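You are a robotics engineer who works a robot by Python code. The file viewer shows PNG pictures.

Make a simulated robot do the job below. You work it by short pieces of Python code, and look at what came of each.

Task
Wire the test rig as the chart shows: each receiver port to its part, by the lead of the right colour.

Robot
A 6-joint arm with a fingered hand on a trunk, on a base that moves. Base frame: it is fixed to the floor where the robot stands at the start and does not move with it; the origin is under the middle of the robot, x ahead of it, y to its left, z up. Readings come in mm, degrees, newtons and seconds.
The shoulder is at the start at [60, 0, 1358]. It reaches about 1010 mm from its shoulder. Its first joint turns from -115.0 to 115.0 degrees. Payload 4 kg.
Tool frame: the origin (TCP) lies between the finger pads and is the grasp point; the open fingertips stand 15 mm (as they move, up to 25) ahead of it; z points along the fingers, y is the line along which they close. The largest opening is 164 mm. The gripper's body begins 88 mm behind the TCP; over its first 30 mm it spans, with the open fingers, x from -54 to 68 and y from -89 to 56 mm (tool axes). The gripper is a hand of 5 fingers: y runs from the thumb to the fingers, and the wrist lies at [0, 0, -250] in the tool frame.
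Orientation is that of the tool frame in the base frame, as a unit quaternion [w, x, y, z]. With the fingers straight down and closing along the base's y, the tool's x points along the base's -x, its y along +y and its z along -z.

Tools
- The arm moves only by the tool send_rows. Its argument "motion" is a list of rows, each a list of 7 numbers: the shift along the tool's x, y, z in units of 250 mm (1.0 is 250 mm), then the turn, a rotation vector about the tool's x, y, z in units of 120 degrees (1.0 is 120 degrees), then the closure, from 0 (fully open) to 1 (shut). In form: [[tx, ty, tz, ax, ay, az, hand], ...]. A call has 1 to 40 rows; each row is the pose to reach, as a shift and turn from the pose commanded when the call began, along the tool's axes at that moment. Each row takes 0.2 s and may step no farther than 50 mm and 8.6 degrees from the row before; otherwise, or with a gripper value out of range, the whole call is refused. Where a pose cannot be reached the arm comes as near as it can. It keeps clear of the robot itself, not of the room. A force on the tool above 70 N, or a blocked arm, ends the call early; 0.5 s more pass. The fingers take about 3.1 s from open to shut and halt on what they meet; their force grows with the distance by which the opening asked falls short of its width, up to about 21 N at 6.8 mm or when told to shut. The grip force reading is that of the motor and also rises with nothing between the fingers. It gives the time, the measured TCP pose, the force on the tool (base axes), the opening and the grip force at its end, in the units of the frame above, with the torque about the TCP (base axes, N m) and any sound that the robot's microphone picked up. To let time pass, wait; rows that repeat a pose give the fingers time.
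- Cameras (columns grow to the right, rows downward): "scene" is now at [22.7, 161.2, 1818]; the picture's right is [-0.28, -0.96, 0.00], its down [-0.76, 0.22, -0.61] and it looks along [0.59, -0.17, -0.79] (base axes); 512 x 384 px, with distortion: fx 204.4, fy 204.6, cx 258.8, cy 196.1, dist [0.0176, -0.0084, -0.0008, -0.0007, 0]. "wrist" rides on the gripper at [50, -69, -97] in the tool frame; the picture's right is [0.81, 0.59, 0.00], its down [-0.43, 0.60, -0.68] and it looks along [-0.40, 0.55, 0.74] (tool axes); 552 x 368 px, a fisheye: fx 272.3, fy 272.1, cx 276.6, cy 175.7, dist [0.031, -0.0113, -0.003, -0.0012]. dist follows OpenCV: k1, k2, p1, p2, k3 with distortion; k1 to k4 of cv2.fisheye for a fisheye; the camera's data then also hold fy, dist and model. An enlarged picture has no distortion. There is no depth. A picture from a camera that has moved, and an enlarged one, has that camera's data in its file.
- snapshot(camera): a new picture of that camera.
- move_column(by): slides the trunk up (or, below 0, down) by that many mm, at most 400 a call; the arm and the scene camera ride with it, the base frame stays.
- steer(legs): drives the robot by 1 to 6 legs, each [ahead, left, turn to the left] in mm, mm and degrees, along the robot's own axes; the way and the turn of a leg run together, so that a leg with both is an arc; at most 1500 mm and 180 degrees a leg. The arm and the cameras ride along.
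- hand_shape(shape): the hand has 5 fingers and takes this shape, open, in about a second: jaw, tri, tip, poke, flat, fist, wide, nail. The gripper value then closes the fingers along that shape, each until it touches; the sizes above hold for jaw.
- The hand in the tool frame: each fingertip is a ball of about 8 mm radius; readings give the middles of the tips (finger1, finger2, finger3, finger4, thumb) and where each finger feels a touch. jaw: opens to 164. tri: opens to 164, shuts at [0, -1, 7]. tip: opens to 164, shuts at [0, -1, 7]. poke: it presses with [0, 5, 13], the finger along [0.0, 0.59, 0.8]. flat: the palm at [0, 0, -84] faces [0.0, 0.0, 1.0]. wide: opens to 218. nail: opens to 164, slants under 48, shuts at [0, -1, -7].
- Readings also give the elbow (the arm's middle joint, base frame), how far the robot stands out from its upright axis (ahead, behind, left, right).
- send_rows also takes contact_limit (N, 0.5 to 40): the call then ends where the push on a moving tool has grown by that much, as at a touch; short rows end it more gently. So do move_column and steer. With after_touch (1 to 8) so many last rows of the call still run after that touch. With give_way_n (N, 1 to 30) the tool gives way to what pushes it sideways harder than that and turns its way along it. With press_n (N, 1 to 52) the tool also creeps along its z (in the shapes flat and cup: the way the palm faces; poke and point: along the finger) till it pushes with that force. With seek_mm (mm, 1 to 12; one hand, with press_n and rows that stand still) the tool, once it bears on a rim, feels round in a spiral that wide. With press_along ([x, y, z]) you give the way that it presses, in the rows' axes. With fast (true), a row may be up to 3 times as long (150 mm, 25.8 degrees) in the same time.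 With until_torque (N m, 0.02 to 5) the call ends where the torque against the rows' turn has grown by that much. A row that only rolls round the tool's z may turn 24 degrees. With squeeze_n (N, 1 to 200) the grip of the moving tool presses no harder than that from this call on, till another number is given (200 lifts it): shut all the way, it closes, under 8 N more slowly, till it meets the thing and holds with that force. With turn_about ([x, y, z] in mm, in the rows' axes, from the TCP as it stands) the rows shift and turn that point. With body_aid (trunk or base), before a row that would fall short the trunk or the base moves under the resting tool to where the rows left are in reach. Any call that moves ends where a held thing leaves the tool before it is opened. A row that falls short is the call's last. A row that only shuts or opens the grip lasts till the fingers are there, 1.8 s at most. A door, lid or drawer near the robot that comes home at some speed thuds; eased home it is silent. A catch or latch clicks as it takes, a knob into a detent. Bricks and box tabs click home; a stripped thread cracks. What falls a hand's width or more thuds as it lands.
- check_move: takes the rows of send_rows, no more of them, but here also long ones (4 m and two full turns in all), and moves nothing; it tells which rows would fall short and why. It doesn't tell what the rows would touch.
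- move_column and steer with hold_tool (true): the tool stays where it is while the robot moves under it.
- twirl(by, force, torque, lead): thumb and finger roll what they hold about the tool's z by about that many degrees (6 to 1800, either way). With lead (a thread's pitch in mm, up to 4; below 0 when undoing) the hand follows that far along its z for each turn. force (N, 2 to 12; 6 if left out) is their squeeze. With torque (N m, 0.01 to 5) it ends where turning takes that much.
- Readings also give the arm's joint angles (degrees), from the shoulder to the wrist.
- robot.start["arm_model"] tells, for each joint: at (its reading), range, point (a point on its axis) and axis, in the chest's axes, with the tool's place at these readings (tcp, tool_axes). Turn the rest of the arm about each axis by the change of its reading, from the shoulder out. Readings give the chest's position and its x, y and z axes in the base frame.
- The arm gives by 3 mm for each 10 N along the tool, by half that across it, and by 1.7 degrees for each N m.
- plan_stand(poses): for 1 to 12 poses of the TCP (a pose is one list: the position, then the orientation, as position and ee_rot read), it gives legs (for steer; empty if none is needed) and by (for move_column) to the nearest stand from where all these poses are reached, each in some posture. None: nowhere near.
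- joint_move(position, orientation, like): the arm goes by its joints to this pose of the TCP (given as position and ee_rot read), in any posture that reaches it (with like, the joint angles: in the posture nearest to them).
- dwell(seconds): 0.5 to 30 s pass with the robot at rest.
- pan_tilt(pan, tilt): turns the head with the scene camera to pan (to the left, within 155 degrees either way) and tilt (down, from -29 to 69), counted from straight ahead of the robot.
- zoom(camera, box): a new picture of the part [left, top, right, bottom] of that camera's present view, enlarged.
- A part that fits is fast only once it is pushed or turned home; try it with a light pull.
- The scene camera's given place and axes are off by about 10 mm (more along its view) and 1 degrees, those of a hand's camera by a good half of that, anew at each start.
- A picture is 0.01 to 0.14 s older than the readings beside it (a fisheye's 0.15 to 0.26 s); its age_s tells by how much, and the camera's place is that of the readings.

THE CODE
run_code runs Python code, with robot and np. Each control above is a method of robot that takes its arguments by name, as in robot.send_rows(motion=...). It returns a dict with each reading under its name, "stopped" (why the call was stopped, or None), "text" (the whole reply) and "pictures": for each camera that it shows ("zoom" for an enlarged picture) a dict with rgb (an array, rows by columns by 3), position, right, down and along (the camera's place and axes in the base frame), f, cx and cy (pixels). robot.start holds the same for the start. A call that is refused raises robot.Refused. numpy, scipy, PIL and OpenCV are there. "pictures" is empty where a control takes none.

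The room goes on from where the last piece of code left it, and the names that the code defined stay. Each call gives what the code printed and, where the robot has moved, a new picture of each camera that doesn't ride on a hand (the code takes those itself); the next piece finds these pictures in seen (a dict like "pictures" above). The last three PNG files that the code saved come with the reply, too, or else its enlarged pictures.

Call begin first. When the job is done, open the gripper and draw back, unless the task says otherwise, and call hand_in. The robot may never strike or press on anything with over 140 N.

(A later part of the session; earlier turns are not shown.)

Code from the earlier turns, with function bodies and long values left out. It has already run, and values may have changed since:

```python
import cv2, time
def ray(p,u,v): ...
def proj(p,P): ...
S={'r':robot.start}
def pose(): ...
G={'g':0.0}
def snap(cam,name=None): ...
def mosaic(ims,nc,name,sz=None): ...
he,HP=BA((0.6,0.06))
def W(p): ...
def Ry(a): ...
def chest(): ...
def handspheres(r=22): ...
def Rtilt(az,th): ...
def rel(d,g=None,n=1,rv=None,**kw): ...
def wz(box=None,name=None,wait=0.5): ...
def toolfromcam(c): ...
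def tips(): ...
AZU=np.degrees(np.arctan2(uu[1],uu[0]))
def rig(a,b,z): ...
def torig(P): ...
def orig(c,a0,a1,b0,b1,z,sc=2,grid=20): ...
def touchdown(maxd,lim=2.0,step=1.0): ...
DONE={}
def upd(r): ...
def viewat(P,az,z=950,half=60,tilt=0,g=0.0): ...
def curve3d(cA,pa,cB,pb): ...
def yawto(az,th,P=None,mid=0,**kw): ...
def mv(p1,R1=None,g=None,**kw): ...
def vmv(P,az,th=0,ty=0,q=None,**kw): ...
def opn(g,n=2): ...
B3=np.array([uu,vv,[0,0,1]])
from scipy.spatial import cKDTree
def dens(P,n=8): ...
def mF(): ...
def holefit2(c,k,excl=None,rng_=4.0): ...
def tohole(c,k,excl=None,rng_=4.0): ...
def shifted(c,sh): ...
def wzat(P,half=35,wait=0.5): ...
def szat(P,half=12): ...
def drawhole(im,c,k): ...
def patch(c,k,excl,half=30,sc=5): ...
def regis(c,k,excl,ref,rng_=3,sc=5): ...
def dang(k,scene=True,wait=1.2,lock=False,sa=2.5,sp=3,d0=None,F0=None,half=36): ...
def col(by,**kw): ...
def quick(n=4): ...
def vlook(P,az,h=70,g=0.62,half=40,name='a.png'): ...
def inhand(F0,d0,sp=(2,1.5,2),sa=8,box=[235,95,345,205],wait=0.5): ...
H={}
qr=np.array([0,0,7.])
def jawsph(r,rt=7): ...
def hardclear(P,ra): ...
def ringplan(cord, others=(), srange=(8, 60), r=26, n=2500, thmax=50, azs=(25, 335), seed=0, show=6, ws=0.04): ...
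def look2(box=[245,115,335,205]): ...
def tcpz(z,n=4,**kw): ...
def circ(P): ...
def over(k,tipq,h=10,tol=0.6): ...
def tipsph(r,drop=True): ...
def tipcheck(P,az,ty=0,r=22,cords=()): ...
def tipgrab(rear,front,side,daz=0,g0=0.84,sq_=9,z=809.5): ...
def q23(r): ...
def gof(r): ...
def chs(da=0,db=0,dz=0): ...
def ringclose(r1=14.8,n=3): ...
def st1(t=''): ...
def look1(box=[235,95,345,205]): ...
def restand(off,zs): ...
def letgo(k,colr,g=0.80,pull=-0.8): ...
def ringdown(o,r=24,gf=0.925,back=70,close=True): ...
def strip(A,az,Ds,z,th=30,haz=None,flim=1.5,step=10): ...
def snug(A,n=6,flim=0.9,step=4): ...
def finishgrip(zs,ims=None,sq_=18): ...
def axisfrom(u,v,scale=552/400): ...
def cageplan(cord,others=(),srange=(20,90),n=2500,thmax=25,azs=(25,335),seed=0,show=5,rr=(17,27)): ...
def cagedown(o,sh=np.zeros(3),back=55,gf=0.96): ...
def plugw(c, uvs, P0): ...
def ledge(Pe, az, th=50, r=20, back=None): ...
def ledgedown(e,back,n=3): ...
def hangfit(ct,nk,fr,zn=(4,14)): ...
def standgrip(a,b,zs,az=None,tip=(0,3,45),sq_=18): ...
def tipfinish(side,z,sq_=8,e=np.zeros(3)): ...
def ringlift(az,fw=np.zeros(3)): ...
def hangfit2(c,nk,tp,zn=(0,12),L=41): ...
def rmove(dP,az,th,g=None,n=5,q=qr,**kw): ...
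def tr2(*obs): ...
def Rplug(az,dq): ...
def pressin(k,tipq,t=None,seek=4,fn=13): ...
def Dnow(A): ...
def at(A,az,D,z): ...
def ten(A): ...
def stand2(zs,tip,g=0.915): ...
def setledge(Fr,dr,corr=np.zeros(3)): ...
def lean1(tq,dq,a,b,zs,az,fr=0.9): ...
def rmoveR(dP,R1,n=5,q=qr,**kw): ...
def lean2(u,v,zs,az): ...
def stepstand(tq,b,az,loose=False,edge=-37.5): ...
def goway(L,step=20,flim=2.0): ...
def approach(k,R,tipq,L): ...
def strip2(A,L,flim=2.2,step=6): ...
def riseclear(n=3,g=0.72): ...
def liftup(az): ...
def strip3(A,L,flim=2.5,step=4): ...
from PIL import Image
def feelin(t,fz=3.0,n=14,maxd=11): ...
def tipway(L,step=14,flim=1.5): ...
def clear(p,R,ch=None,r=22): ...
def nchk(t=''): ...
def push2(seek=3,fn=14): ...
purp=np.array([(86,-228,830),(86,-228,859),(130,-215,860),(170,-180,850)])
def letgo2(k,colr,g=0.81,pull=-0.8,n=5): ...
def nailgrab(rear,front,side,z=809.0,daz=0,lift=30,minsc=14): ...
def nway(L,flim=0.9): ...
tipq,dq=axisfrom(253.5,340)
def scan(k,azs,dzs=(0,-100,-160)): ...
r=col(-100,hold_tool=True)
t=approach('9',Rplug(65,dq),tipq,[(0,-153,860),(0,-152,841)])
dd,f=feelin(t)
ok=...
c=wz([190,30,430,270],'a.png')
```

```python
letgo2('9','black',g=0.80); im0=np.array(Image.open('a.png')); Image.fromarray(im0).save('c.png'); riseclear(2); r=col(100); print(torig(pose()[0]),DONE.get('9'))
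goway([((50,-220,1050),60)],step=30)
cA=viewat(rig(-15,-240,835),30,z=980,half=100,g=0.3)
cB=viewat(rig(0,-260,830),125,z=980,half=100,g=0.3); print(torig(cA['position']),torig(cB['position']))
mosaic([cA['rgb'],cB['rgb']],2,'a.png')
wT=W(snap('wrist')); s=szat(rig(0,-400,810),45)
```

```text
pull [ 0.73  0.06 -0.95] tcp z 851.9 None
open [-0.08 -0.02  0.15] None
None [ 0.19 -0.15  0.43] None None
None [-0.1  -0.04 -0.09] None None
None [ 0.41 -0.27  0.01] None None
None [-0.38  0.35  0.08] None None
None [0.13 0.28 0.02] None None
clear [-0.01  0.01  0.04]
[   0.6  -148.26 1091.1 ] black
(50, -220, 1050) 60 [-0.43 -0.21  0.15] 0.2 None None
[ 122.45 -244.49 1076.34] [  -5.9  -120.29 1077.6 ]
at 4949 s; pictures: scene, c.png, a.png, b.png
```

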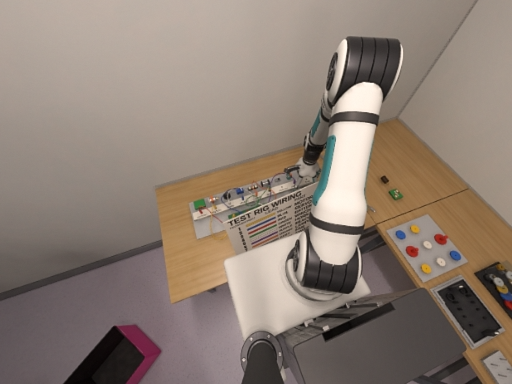

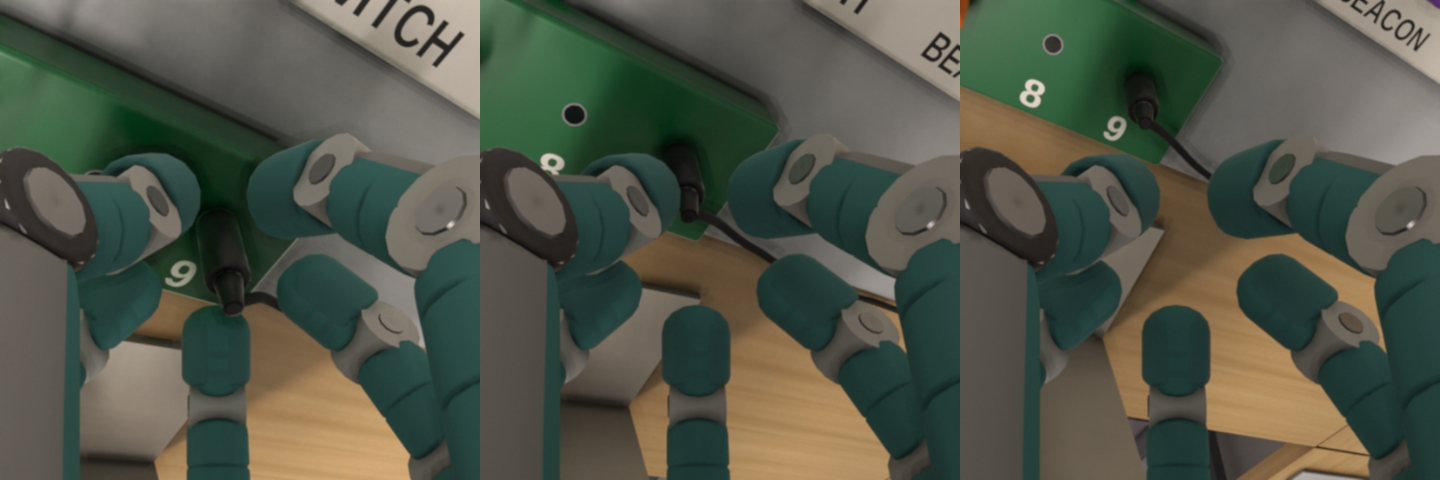

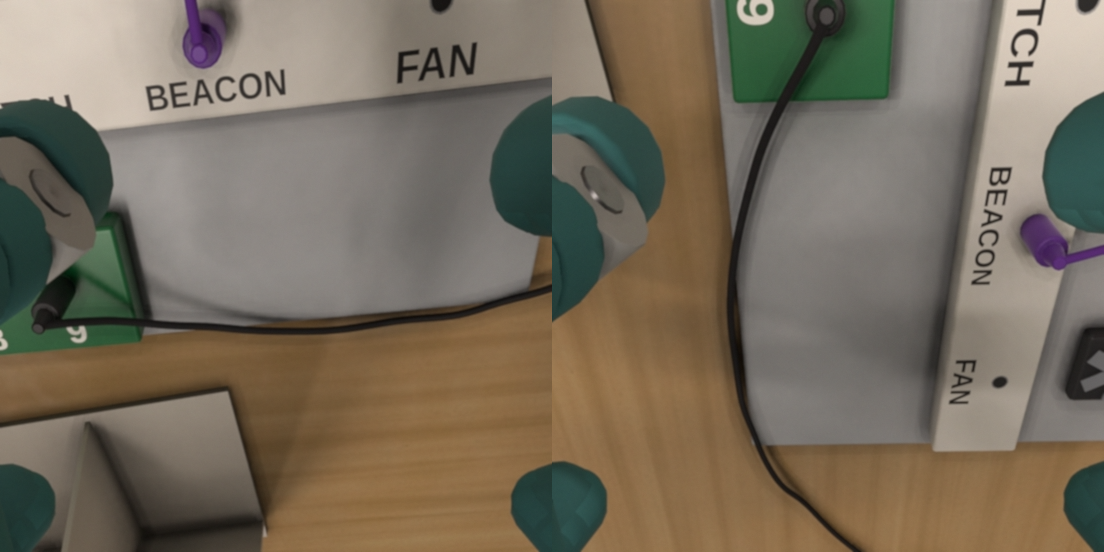

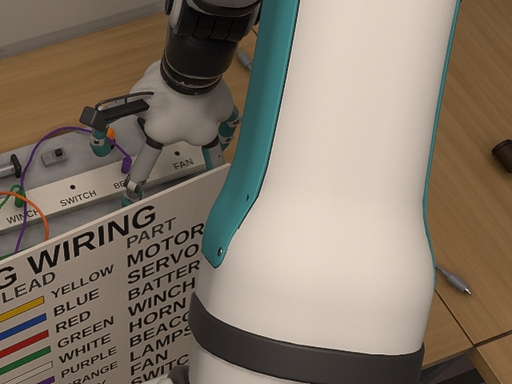

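```python
pA=[(70,322),(100,321),(140,323),(190,327),(250,330),(320,330),(400,320),(470,310),(540,290)]
pB=[(273,25),(250,70),(222,120),(198,180),(184,250),(180,320),(190,395),(215,460),(245,497),(305,550)]
C3=curve3d(cA,pA,cB,pB); print(C3.round(1))
Image.fromarray(orig(wT,-120,200,-560,-300,806,sc=2,grid=40)).save('o.png')
cord=np.vstack([[(40,-440,805),(0,-405,805)],C3[::-1,:3],[(0,-152,859),(0,-152,830)]]); sl=np.r_[0,np.cumsum(np.linalg.norm(np.diff(cord,axis=0),axis=1))]; print(sl.round())
org=np.array([(0,-76,830),(0,-76,859),(3,-80,885),(25,-82,900),(60,-70,905)])
res=ringplan(cord,[purp,org],srange=(sl[-2]-85,sl[-2]-30),r=21,thmax=58,azs=(225,295),ws=0.0)
```

```text
[[  -3.3 -159.7  850.5    0.1]
 [  -8.5 -169.5  842.8    0.1]
 [ -16.5 -183.4  833.2    0.1]
 [ -25.7 -203.4  825.     0.1]
 [ -33.7 -229.9  818.9    0.2]
 [ -39.5 -262.7  815.7    0.1]
 [ -41.1 -300.9  810.5    0. ]
 [ -37.6 -332.2  813.     0.1]
 [ -30.3 -362.2  813.7    0.1]]
[  0.  53. 106. 137. 169. 207. 241. 269. 293. 311. 325. 337. 366.]
score s az th ty | angle cord hard other | point | m chart
[[  -3.9  304.5  240.2   25.8   -0.8   33.2    2.3   -2.4    3.3  -11.5 -174.6  839.3   43.7   45. ]
 [  -4.1  304.   243.1   26.9    3.    32.     1.9   -2.5    3.5  -11.7 -175.   839.    46.2   52. ]
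 [  -4.1  304.4  235.1   25.5   -7.3   33.4    2.2   -2.6    0.9  -11.5 -174.7  839.2   40.7   35. ]
 [  -4.3  298.6  240.2   12.9   -0.6   46.9    3.1   -0.7   24.   -14.  -179.   836.3   39.3   30. ]
 [  -4.3  306.8  239.4   28.7   -4.8   29.9    2.9   -2.7   -1.5  -10.5 -172.9  840.5   42.4   44. ]
 [  -4.5  305.5  235.6   25.1   -6.7   33.5    2.    -3.     0.9  -11.  -173.9  839.8   40.7   36. ]]
at 4949 s; pictures: o.png
```

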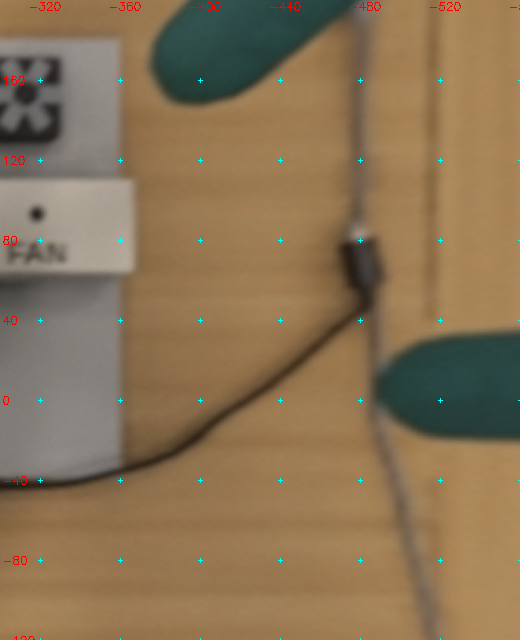

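```python
for uv in [(185,102),(335,98)]:
    o,d_=ray(cB,*uv); print(torig(o+d_*(825.8-o[2])/d_[2]).round(1))
print(tr2((cA,38,327),(cB,275,15)))
def ringplan2(cord,plugs,others=(),r=21,P0=None,azs=(225,280),ths=(10,45),n=3000,seed=0,span=14):
    C=dens(cord,14); T=cKDTree(C); TO=cKDTree(np.vstack([dens(o,10) for o in others])); rg=np.random.default_rng(seed)
    PB=np.array([(a_,b_,z) for a_,b_ in plugs for z in np.arange(826,860,1.5)]); PR=np.where(PB[:,2]<850,6,3.5)
    def ev(x):
        P=x[:3]; az,th,ty=x[3:6]; R=B3@Rtilt(AZU+az,th)@Ry(ty); p=P-R@[0,0,6.5]; L=(C-P)@R; j=np.where((L[:-1,2]*L[1:,2]<=0)&(np.linalg.norm(L[:-1,:2],axis=1)<25))[0]
        if len(j)!=1: return (-99,*x,0,0,0,0,0)
        X=L[j[0],:2]; ft=jawsph(r)[:,:3]; tp=np.array([[0.95*r,-0.31*r],[0.59*r,0.81*r],[-0.59*r,0.81*r],[-0.95*r,-0.31*r],[0,-r]]); ins=0.81*r-max((X@((tp[i]+tp[(i+1)%5])/np.linalg.norm(tp[i]+tp[(i+1)%5]))) for i in range(5))
        cc=[];hh=[];oo=[];pp=[]
        for rr_,bk in ((r,0),(r,6),(r,12),(r,20),(r,30),(r,45),(r,65),(16.5,0),(12,0)):
            h=jawsph(rr_); Q=h[:,:3]@R.T+p-R[:,2]*bk; ra=h[:,3]
            if rr_==r: cc.append((T.query(Q)[0]-ra-2.25).min())
            if bk<15: hh.append(hardclear(Q,ra))
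            pp.append((np.linalg.norm(Q[:,None]-PB[None],axis=2)-ra[:,None]-PR[None]).min()); oo.append((TO.query(Q)[0]-ra-2.25).min())
        return (min(min(cc)+1.5,min(hh),min(pp),min(oo)+3,(ins-4.5),5),*x,ins,min(cc),min(hh),min(pp),min(oo))
    lo=np.r_[P0-span,azs[0],ths[0],-15]; hi=np.r_[P0+span,azs[1],ths[1],15]; res=[]
    for o in sorted((ev(rg.uniform(lo,hi)) for i in range(n)),key=lambda o:-o[0])[:8]:
        for it in range(220):
            o2=ev(np.clip(np.array(o[1:7])+rg.normal(size=6)*[1.5,1.5,1.5,4,3,3]*rg.uniform(0.2,1),lo,hi))
            if o2[0]>o[0]: o=o2
        R=Rtilt(AZU+o[4],o[5])@Ry(o[6]); cl=clear(rig(*o[1:4])-R@qr,R,r=r)
        if cl and cl['m']>6 and cl['chart']>22: res.append((*o,cl['m'],cl['chart']))
    res.sort(key=lambda o:-o[0]); print('score | P | az th ty | inside cord hard plug other | m chart'); print(np.round(res[:5],1)); return res
res2=ringplan2(cord[:-1],[(0,-152),(0,-76),(86,-228)],[purp,org],P0=np.array([-14,-180,843.]))
```

```text
[ -30.1 -179.6  825.8]
[  23.3 -179.5  825.8]
(array([   0.8, -149.8,  859.2]), array([0., 0.]))
score | P | az th ty | inside cord hard plug other | m chart
[[   3.1  -18.5 -184.   840.5  236.6   12.1   -2.3    7.6    2.6    3.3    5.    30.2   37.6   23. ]
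 [   3.   -17.8 -184.7  840.3  240.7   11.9    1.     7.5    2.6    3.     5.8   32.9   39.6   29. ]
 [   2.6  -18.5 -187.7  838.6  237.7   10.     1.2    7.1    1.9    2.7    5.6   36.5   40.    27. ]
 [   2.4  -13.6 -189.6  838.6  252.2   10.     0.     6.9    1.1    2.6    7.1   44.3   38.    34. ]
 [   1.7  -24.4 -183.7  839.   227.5   13.8    1.5    6.3    0.2    1.9    4.4   28.9   41.7   23. ]]
at 4949 s; pictures: none, as the robot has not moved
```

```python
o2=res2[1]; o=(0,0,o2[4],o2[5],o2[6],0,0,0,0,*o2[1:4])
goway([((60,-260,1000),125)],step=30); opn(gof(21),3); yawto(241,0,rig(50,-250,990)); S['heard']=None
ringdown(o,r=21,gf=0.95,close=False); print(torig(tips()).round(1)); c=wz([215,65,375,225],wait=0); p,R=toolfromcam(c); print(torig(p+R@[0,0,6.5]),o2[1:4])
im=np.clip(c['rgb'].astype(float)*1.5,0,255).astype(np.uint8)
for P in dens(cord[5:-1],3): cv2.circle(im,tuple(proj(c,rig(*P)).astype(int).tolist()),2,(255,255,0),-1)
Image.fromarray(im).save('c.png')
```

```text
(60, -260, 1000) 125 [-0.01  0.06  0.11] 0.0 None None
corr [ 3.46 -0.58 -0.57]
None None [-0.26  0.2  -0.12]
[[ -36.8 -177.4  840.4]
 [ -18.1 -160.7  835. ]
 [   4.9 -174.   834.5]
 [  -1.6 -197.6  839.4]
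 [ -26.7 -200.1  843.6]]
[ -14.49 -182.57  838.27] (np.float64(-17.76846763221576), np.float64(-184.659387648175), np.float64(840.2679441153648))
at 4964 s; pictures: scene, a.png, c.png
```

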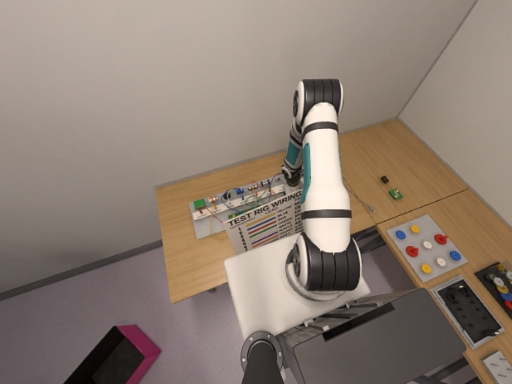

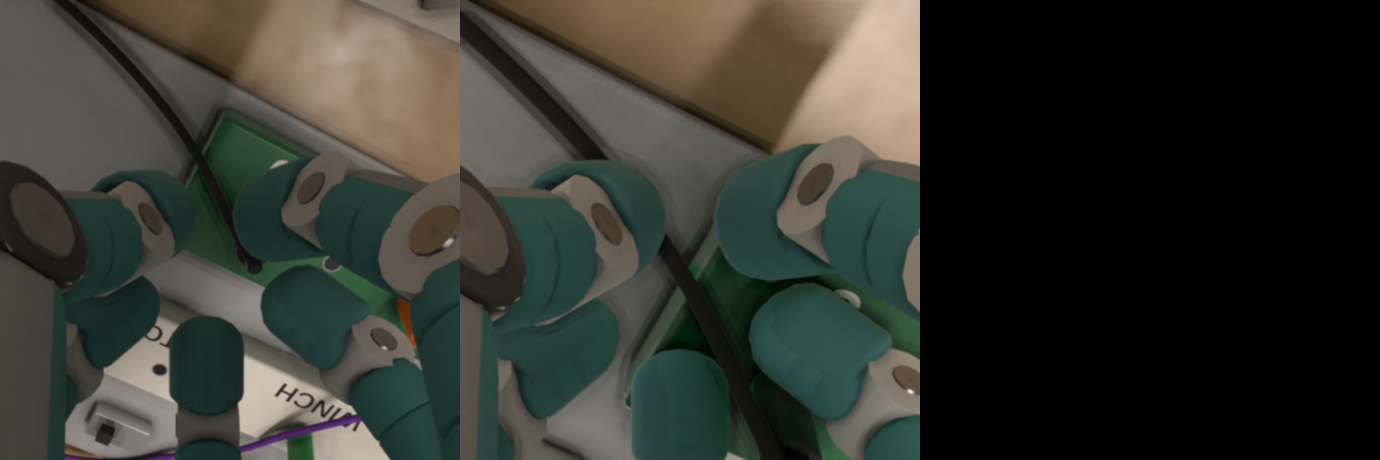

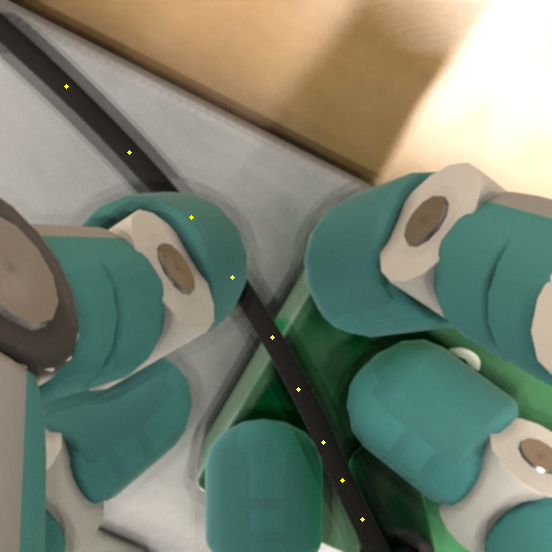

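```python
rel([0,0,1.0]); upd(robot.send_rows(motion=[[0,0,0,0,0,0,float(g)] for g in np.linspace(G['g'],0.95,4)[1:]],squeeze_n=3)); G['g']=0.95; c1=wz([215,65,375,225]); st1('closed')
A=HP['9']+[0,0,33]
vmv(rig(-20,-198,853),248,22,0,qr,step=4,astep=3); st1(); print(mF()); c2=wz([215,65,375,225],wait=0)
mosaic([np.clip(x['rgb'].astype(float)*1.5,0,255).astype(np.uint8) for x in (c1,c2)],2,'a.png')
for P in [(-24,-240,856),(-26,-290,854),(-22,-350,850),(-15,-420,845),(-10,-480,842),(-5,-530,840)]:
    o_=[]
    for az in (255,262,270):
        R=Rtilt(AZU+az,52); c_=clear(rig(*P)-R@qr,R,r=12); hs_=handspheres(12); Q=torig(hs_[:,:3]@R.T+rig(*P)-R@qr); o_.append((az,c_['m'],c_['chart'],round(hardclear(Q,hs_[:,3])),round((np.linalg.norm(Q-[0,-152,852],axis=1)-hs_[:,3]-6).min())))
    print(P,o_)
```

```text
closed None 6.6 0.0 None [[8.1, 11.8, 6.4], [-0.2, -12.2, 7.0]]
 None 6.8 0.0 None [[6.5, 9.6, 6.6], [-0.2, -12.2, 7.0]]
[0.94 2.74 0.5 ]
(-24, -240, 856) [(255, 27.9, 45.0, 14, 16), (262, 28.9, 39.0, 5, 9), (270, 28.9, 31.0, 0, 1)]
(-26, -290, 854) [(255, 28.5, 42.0, 26, 29), (262, 29.3, 37.0, 26, 29), (270, 29.0, 26.0, 27, 31)]
(-22, -350, 850) [(255, 29.3, 59.0, 26, 70), (262, 30.3, 42.0, 26, 68), (270, 30.2, 21.0, 26, 69)]
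(-15, -420, 845) [(255, 30.9, 52.0, 26, 118), (262, 32.4, 35.0, 26, 112), (270, 32.9, 13.0, 26, 111)]
(-10, -480, 842) [(255, 32.7, 54.0, 23, 149), (262, 34.8, 41.0, 23, 142), (270, 36.1, 24.0, 23, 140)]
(-5, -530, 840) [(255, 34.3, 68.0, 21, 185), (262, 37.3, 58.0, 21, 177), (270, 39.4, 49.0, 21, 174)]
at 4971 s; pictures: scene, a.png
```

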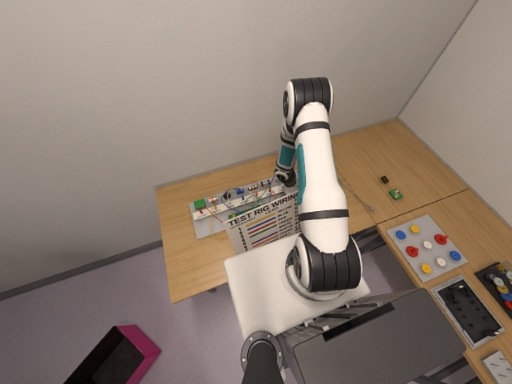

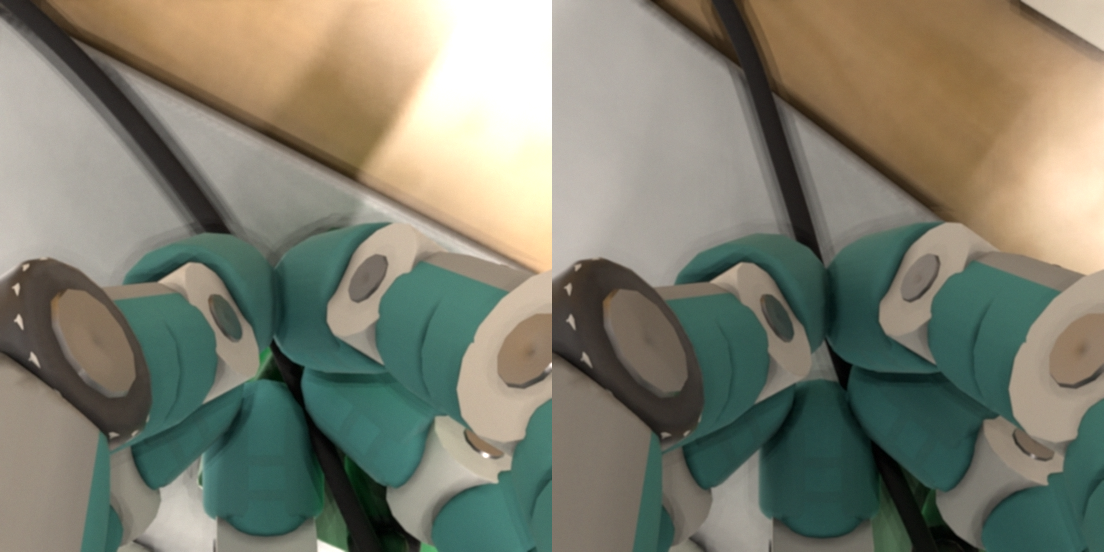

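```python
Rc=Rtilt(AZU+o2[4],o2[5])@Ry(o2[6]); Pc=rig(-14.5,-182.6,839.3)
mv(Pc-Rc@[0,0,6.5],Rc,step=3,astep=3); print(mF()); opn(gof(21),3); c=wz([215,65,375,225]); print(mF(),torig(tips()).round(1))
im=np.clip(c['rgb'].astype(float)*1.5,0,255).astype(np.uint8)
for P in dens(cord[5:-1],3): cv2.circle(im,tuple(proj(c,rig(*P)).astype(int).tolist()),2,(255,255,0),-1)
Image.fromarray(im).save('c.png')
PB=np.array([(0,-151,z) for z in np.arange(826,860,1.5)]); PR=np.where(PB[:,2]<850,6,3.5)
def chk(P,az,th,r=12):
    R=B3@Rtilt(AZU+az,th); h=jawsph(r); Q=h[:,:3]@R.T+np.array(P)-R@[0,0,6.5]; v=np.array([0,-151,859.])-P; sl_=np.degrees(np.arctan2(v[2],np.hypot(*v[:2]))); c_=clear(rig(*P)-Rtilt(AZU+az,th)@qr,Rtilt(AZU+az,th),r=r)
    return dict(hard=round(hardclear(Q,h[:,3]),1),plug=round((np.linalg.norm(Q[:,None]-PB[None],axis=2)-h[:,3][:,None]-PR[None]).min(),1),ang=round(th+sl_),chart=c_['chart'])
for P,az,th in [((-12,-177,838),243,12),((-12,-177,839),243,22),((-15,-184,839),244,28),((-19,-194,839),245,34),((-23,-206,839),247,40),((-26,-222,840),250,45),((-28,-245,842),253,48),((-28,-280,843),256,54)]: print(P,az,th,chk(P,az,th))
```

```text
[-0.09 -0.06 -0.12]
[ 0.11 -0.3  -0.22] [[ -34.9 -178.9  840.5]
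 [ -17.8 -162.   834.5]
 [   6.  -174.3  834.1]
 [  -0.9 -198.9  841.5]
 [ -25.  -202.2  843.9]]
(-12, -177, 838) 243 12 {'hard': np.float64(-1.9), 'plug': np.float64(0.4), 'ang': 48, 'chart': 35.0}
(-12, -177, 839) 243 22 {'hard': np.float64(-2.2), 'plug': np.float64(-0.8), 'ang': 57, 'chart': 41.0}
(-15, -184, 839) 244 28 {'hard': np.float64(-1.2), 'plug': np.float64(0.6), 'ang': 57, 'chart': 44.0}
(-19, -194, 839) 245 34 {'hard': np.float64(2.5), 'plug': np.float64(4.5), 'ang': 57, 'chart': 46.0}
(-23, -206, 839) 247 40 {'hard': np.float64(4.3), 'plug': np.float64(7.6), 'ang': 59, 'chart': 45.0}
(-26, -222, 840) 250 45 {'hard': np.float64(7.7), 'plug': np.float64(6.2), 'ang': 59, 'chart': 44.0}
(-28, -245, 842) 253 48 {'hard': np.float64(8.1), 'plug': np.float64(4.5), 'ang': 58, 'chart': 44.0}
(-28, -280, 843) 256 54 {'hard': np.float64(7.6), 'plug': np.float64(7.2), 'ang': 61, 'chart': 42.0}
at 4975 s; pictures: scene, c.png
```

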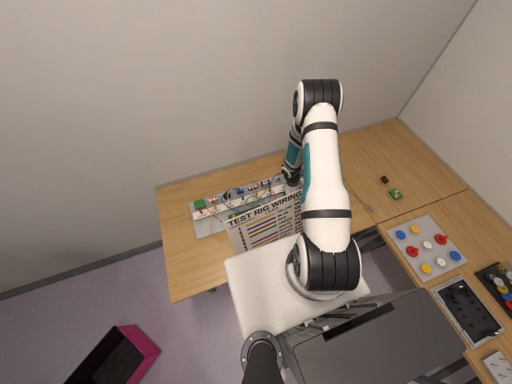

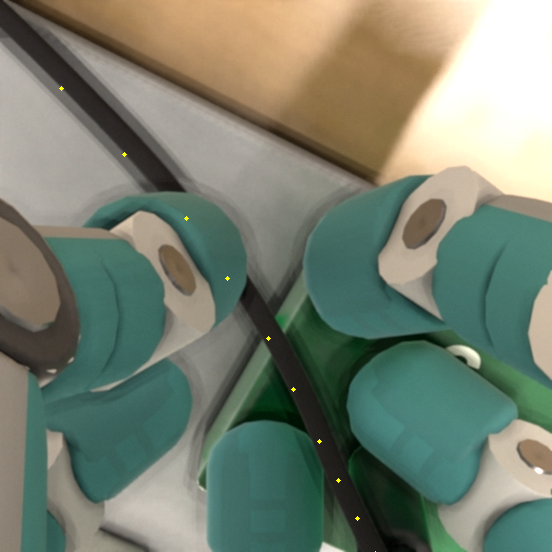

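```python
R=pose()[1]; r0=90-83*G['g']; r1=90-83*0.95
upd(robot.send_rows(motion=[[0,0,0,0,0,0,G['g']]],squeeze_n=3)); rel(R@(q23(r0)-q23(r1))+[0,0,0.3],g=0.95,n=5); upd(robot.dwell(seconds=0.7)); st1('closed'); print(mF(),torig(tips())[[1,2]].round(1)); ims=[wz([215,65,375,225],wait=0)['rgb']]
for P,az,th in [((-13,-180,839.5),243,22),((-16,-187,839.5),244,30),((-19,-195,838.5),245,36)]:
    vmv(rig(*P),az,th,0,np.array([0,0,6.5]),step=3,astep=3); f=mF(); print(P,f,S['r'].get('touch'),S['heard']); ims.append(wz([215,65,375,225],wait=0)['rgb'])
    if np.linalg.norm(f)>1.8: break
mosaic([np.clip(x.astype(float)*1.5,0,255).astype(np.uint8) for x in ims],4,'a.png',(400,400))
```

```text
closed None 9.1 3.1 None [[6.9, 8.3, 6.1], [0.3, -12.2, 6.5]]
[-0.19 -0.23 -0.22] [[ -13.7 -167.1  834.5]
 [  -1.9 -173.6  832.6]]
t 4978.4 pos [679.9, -80.7, 844.9] F [0.3, -0.5, 0.6] gap 7.8 ff 0.1 J [15.6, 63.3, 0.0, 106.1, -50.5, 22.5, -28.8] STOP stopped in row 4: the held thing left the tool; the commanded pose is now the measured one
(-13, -180, 839.5) [-0.18  0.16  0.31] None None
(-16, -187, 839.5) [-0.08 -0.14  0.17] None None
(-19, -195, 838.5) [ 0.36 -0.03  0.04] [None, [6.9, 9.5, 8.6], None, None, None] None
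at 4983 s; pictures: scene, a.png
```

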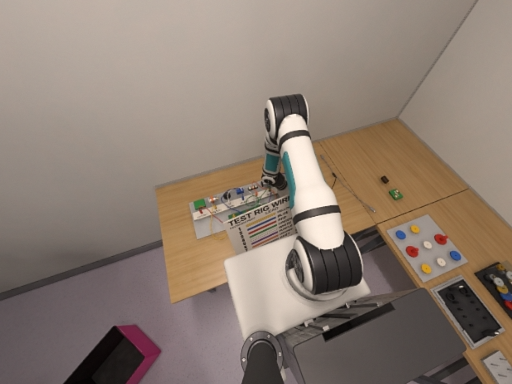

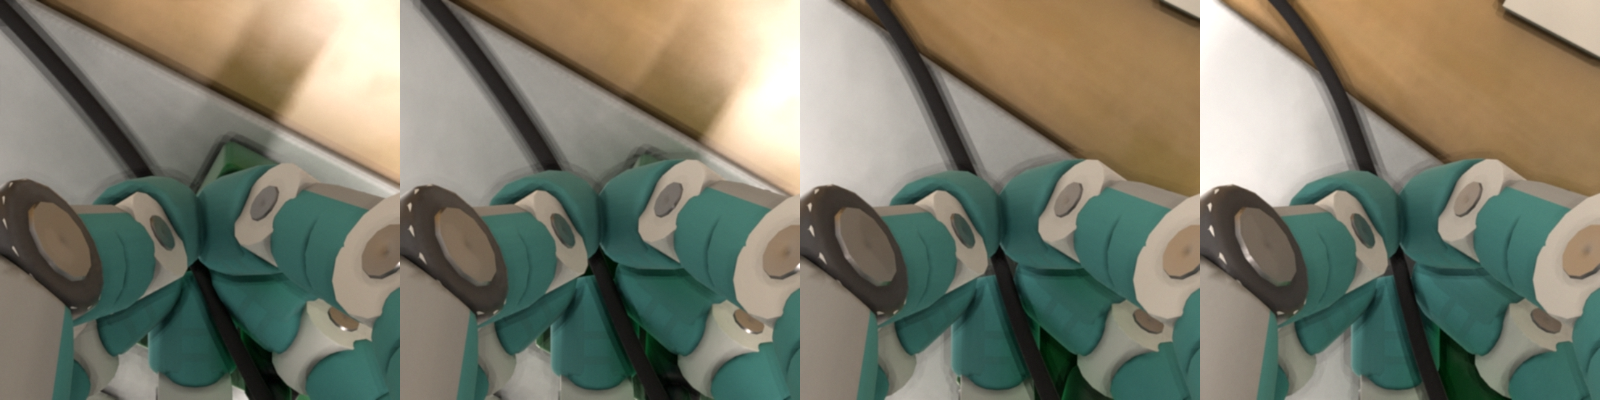

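```python
def strip4(A,L,flim=1.8,step=5):
    ims=[]
    for P,az,th in L:
        for tr in range(3):
            r=vmv(rig(*P),az,th,0,qr,step=step,astep=3)
            if not r['stopped']: break
        T=ten(A); f=mF(); print(P,round(Dnow(A)),'T',round(T,2),f,S['r']['finger_gap'],S['r'].get('touch'),S['heard']); ims.append(np.clip(wz([205,50,385,230],wait=0)['rgb']*1.4,0,255).astype(np.uint8))
        if np.linalg.norm(f)>flim or S['heard']: break
    mosaic(ims[-8:],min(4,len(ims)),'a.png',(400,400))
strip4(A,[((-23,-207,838.5),247,42),((-26,-224,839),250,47),((-28,-248,841),253,51),((-28,-285,842),256,55),((-24,-330,842),258,56),((-16,-375,841),260,56),((-6,-415,840),263,56),((4,-450,840),265,56)])
```

```text
(-23, -207, 838.5) 62 T -0.16 [-0.36 -0.04  0.01] 7.5 None None
(-26, -224, 839) 80 T -0.11 [-0.21 -0.02 -0.05] 7.5 None None
(-28, -248, 841) 102 T -0.31 [-0.24 -0.23 -0.18] 7.5 None None
(-28, -285, 842) 139 T -0.4 [-0.1  -0.39  0.01] 7.5 None None
(-24, -330, 842) 179 T 0.23 [ 0.49  0.18 -0.12] 7.5 None None
(-16, -375, 841) 224 T 0.11 [-0.35  0.15 -0.12] 7.5 None None
(-6, -415, 840) 265 T 0.04 [0.1  0.03 0.13] 7.5 None None
(4, -450, 840) 296 T 0.37 [-0.07  0.36  0.06] 7.5 None None
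at 5002 s; pictures: scene, a.png
```

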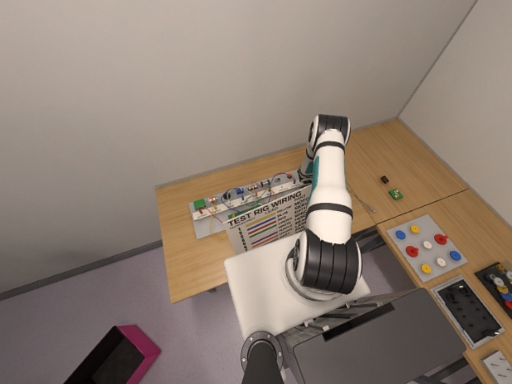

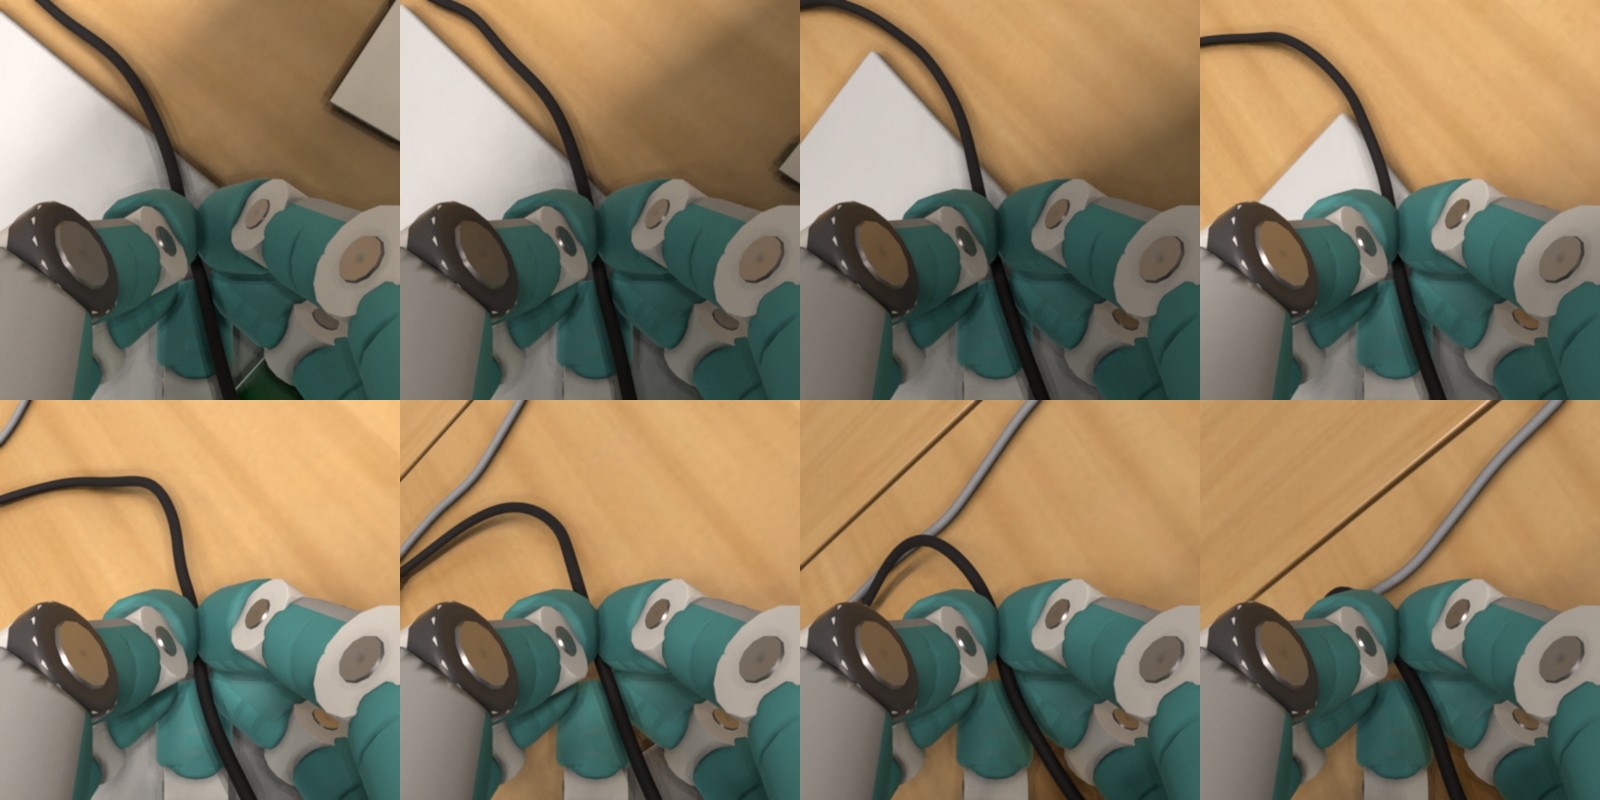

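```python
strip4(A,[((12,-475,841),266,56),((18,-495,841),267,56),((21,-510,840),267,56),((23,-521,839),267,56)],step=4)
```

```text
(12, -475, 841) 324 T 0.41 [-0.02  0.42 -0.2 ] 7.5 None None
(18, -495, 841) 345 T 0.81 [ 0.23  0.83 -0.1 ] 7.6 None None
(21, -510, 840) 359 T 0.27 [ 0.23  0.3  -0.27] 7.6 None None
(23, -521, 839) 371 T 0.87 [-0.34  0.85  0.05] 7.4 None None
at 5011 s; pictures: scene, a.png
```

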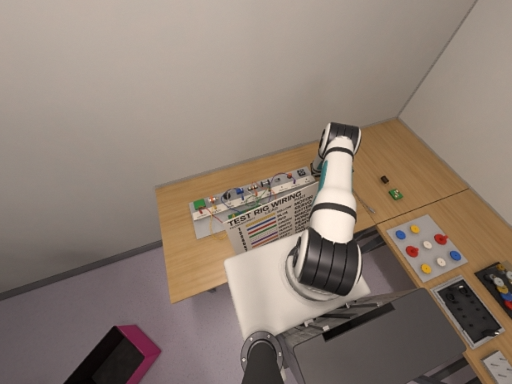

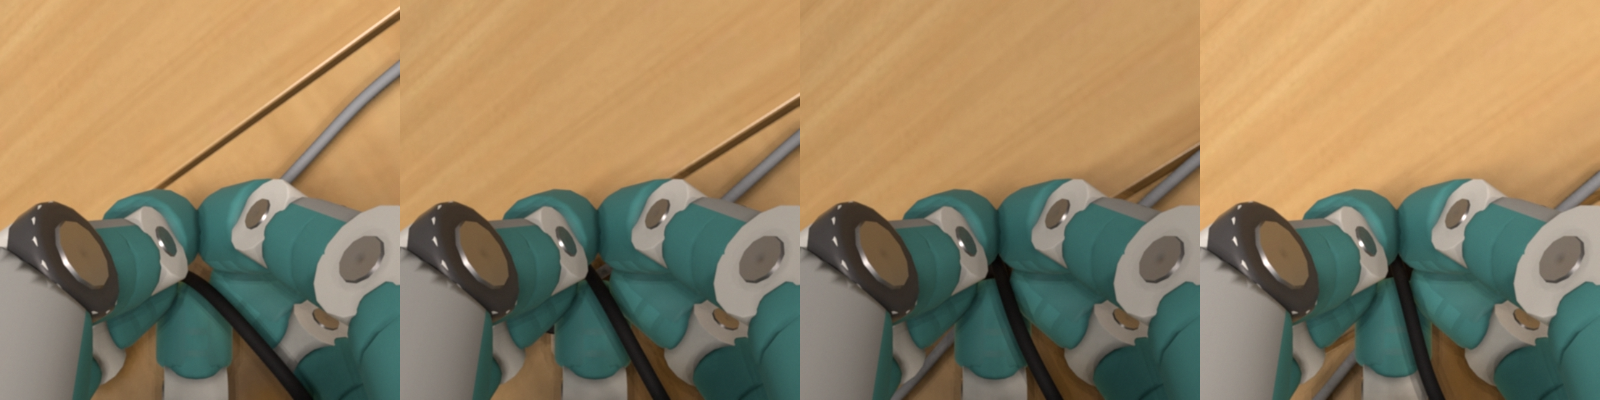

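```python
c=wz([235,95,345,205]); w=W(snap('wrist')); s=szat(rig(23,-521,825),12); print(mF())
mosaic([np.clip(c['rgb']*2.0,0,255).astype(np.uint8),w['rgb'][:,92:460],s['rgb'][:,64:448]],3,'a.png',(520,520))
```

```text
[ 0.29  0.12 -0.04]
at 5011 s; pictures: scene, b.png, a.png
```

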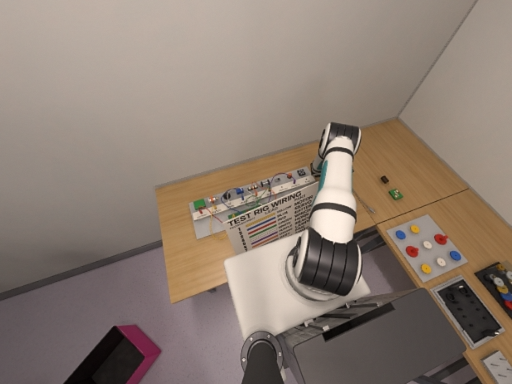

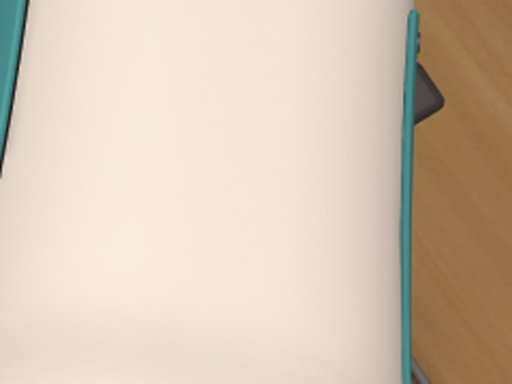

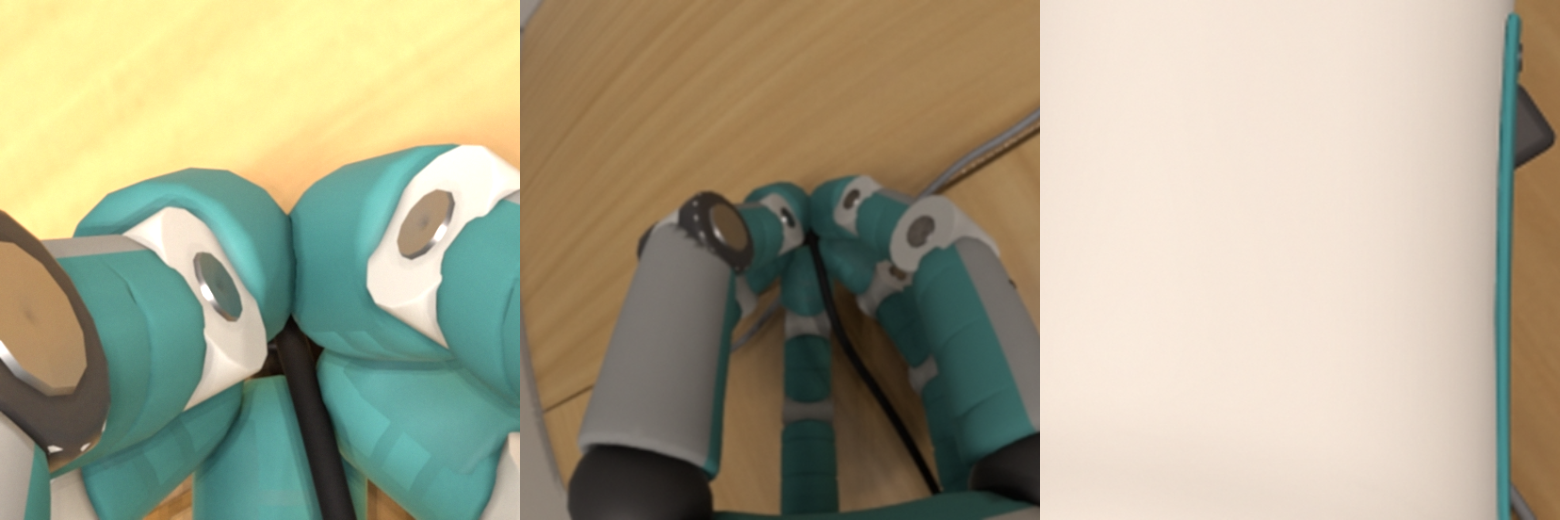

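```python
vmv(rig(23,-519,858),267,52,0,qr,step=4); print(mF(),round(Dnow(A)))
ims=snug(A,n=6,flim=1.0,step=4); mosaic([np.clip(x*2.0,0,255).astype(np.uint8) for x in ims[-4:]],4,'a.png',(400,400))
```

```text
[-0.07  0.42  0.12] 369
372 tension -0.27 8.5 0.1 None
375 tension 0.22 8.5 0.1 None
381 tension -0.04 8.5 0.2 None
384 tension -0.04 8.5 0.0 None
388 tension 0.68 7.0 0.0 [None, [4.2, 5.3, 6.5], None, None, None]
395 tension 0.53 7.3 0.1 None
at 5023 s; pictures: scene, a.png
```

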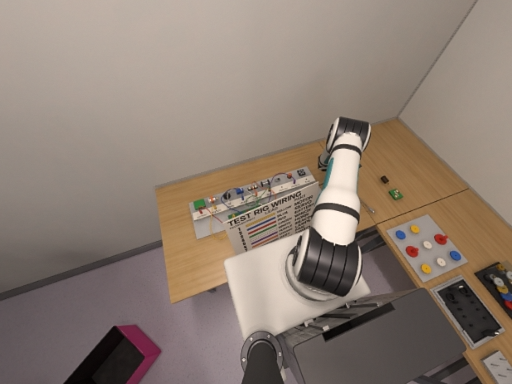

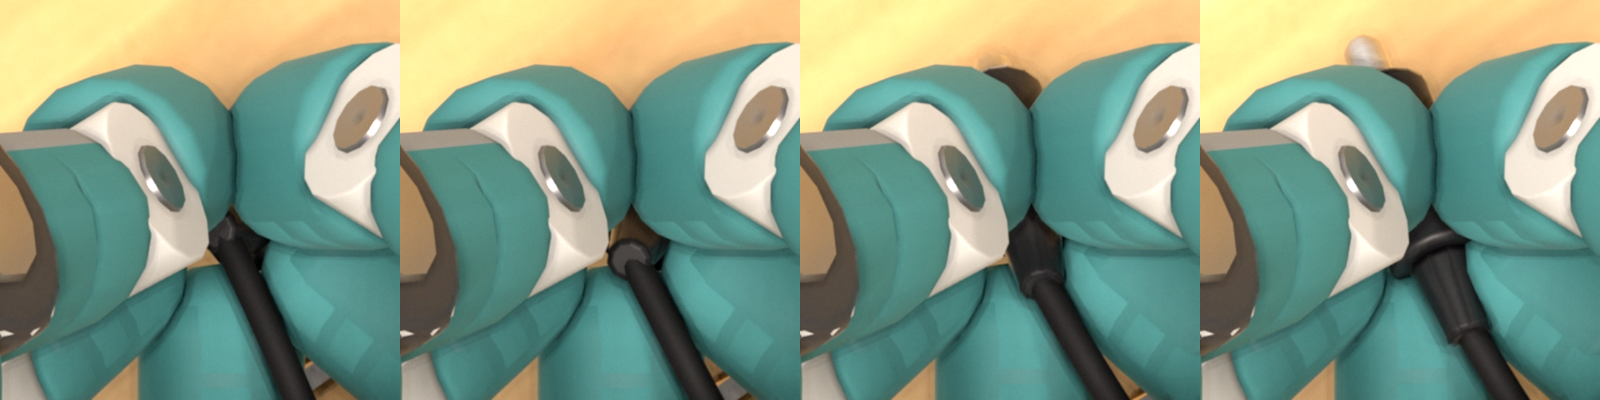

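```python
ims=[]
for P,az,th in [((20,-530,872),267,44),((5,-505,882),267,22),((-20,-468,882),267,0)]:
    for tr in range(2):
        r=vmv(rig(*P),az,th,0,qr,step=6,astep=4)
        if not r['stopped']: break
    print(round(Dnow(A)),mF(),S['r']['finger_gap'],S['r'].get('touch')); c=wz([235,95,345,205],wait=0.5); ims.append(np.clip(c['rgb']*1.8,0,255).astype(np.uint8))
w=W(snap('wrist')); ims.append(w['rgb'][:,92:460]); mosaic(ims,2,'a.png',(552,552))
```

```text
376 [-0.29  0.24 -0.24] 7.3 None
353 [ 0.05 -0.1   0.09] 7.3 None
320 [ 0.04  0.03 -0.03] 7.3 None
at 5031 s; pictures: scene, a.png
```

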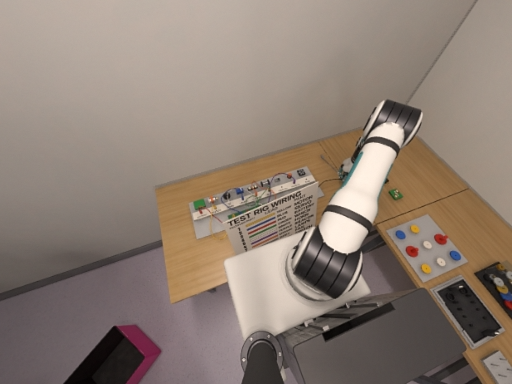

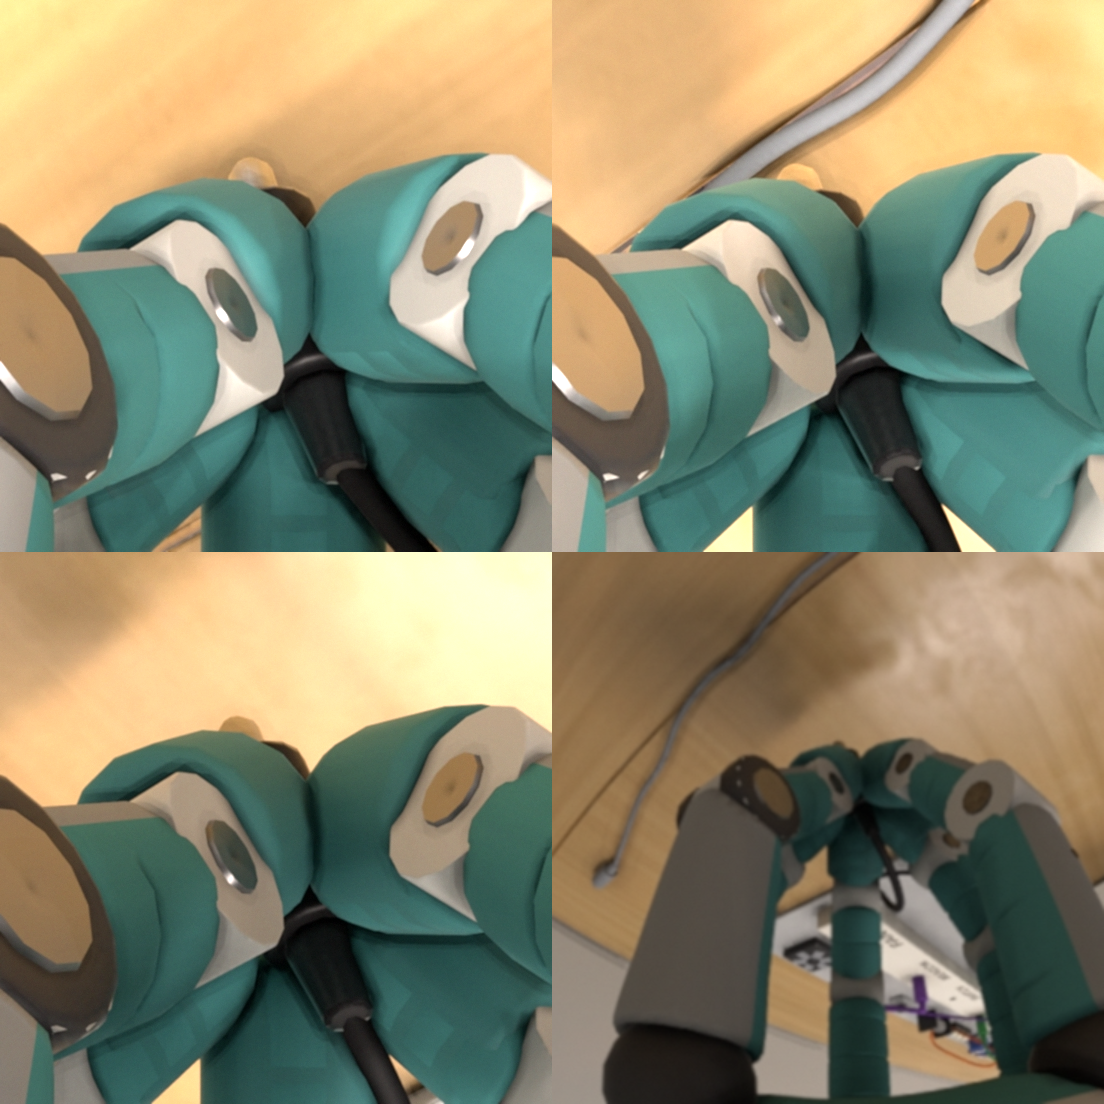

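```python
out=hangfit2(c,(350,465),(238,167),zn=(-8,2),L=42)
```

```text
neck [ 4.   1.6 -8. ] tip [  0.5 -11.4  31.8] d [-0.08 -0.31  0.95] | world tip [ -22.2 -480.2  857.5] dir [ 0.07 -0.31 -0.95]
neck [ 3.   3.3 -6. ] tip [ -0.1 -10.5  33.5] d [-0.08 -0.33  0.94] | world tip [ -21.5 -479.3  855.7] dir [ 0.06 -0.33 -0.94]
neck [ 2.1  5.1 -4. ] tip [-0.7 -9.6 35.2] d [-0.07 -0.35  0.93] | world tip [ -20.9 -478.5  854. ] dir [ 0.05 -0.35 -0.93]
neck [ 1.2  6.8 -2. ] tip [-1.3 -8.8 36.9] d [-0.06 -0.37  0.93] | world tip [ -20.2 -477.7  852.3] dir [ 0.04 -0.38 -0.93]
neck [0.2 8.6 0. ] tip [-1.9 -7.9 38.6] d [-0.05 -0.39  0.92] | world tip [ -19.6 -476.9  850.7] dir [ 0.03 -0.4  -0.92]
neck [-0.7 10.3  2. ] tip [-2.4 -7.1 40.2] d [-0.04 -0.42  0.91] | world tip [ -19.  -476.1  849.1] dir [ 0.02 -0.42 -0.91]
at 5031 s; pictures: none, as the robot has not moved
```

```python
tq=np.array([-0.4,-10,34.4]); R=pose()[1]; ims=[]
tcpz(803+tq[2]+4,5); s=touchdown(8,1.5); f=mF(); print(bool(s),pose()[0][2]-803,f); ims.append(wz([235,95,345,205],wait=0)['rgb'])
off=R@np.r_[tq[:2],0]; u_=off/np.linalg.norm(off)
for i in range(5):
    dz=np.clip(0.3*(f[2]-2.5)+0.2,-0.8,1.2); rel(u_*2.3+[0,0,dz],n=3); f=mF(); print(round(pose()[0][2]-803,1),f,S['r']['finger_gap'],S['r']['finger_force'])
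    if i%2==0: ims.append(wz([235,95,345,205],wait=0)['rgb'])
    if np.linalg.norm(f)>6: break
mosaic([np.clip(x*1.8,0,255).astype(np.uint8) for x in ims],4,'a.png',(400,400))
```

```text
True 33.200000000000045 [-0.45 -0.05  0.28]
34.3 [0.46 0.28 0.88] 7.4 0.0
34.5 [0.27 0.32 0.5 ] 8.0 0.0
33.1 [-0.25  1.    3.38] 7.3 0.0
34.5 [-0.56  0.27  1.61] 8.0 0.1
33.7 [0.19 0.4  0.15] 7.6 0.1
at 5042 s; pictures: scene, a.png
```

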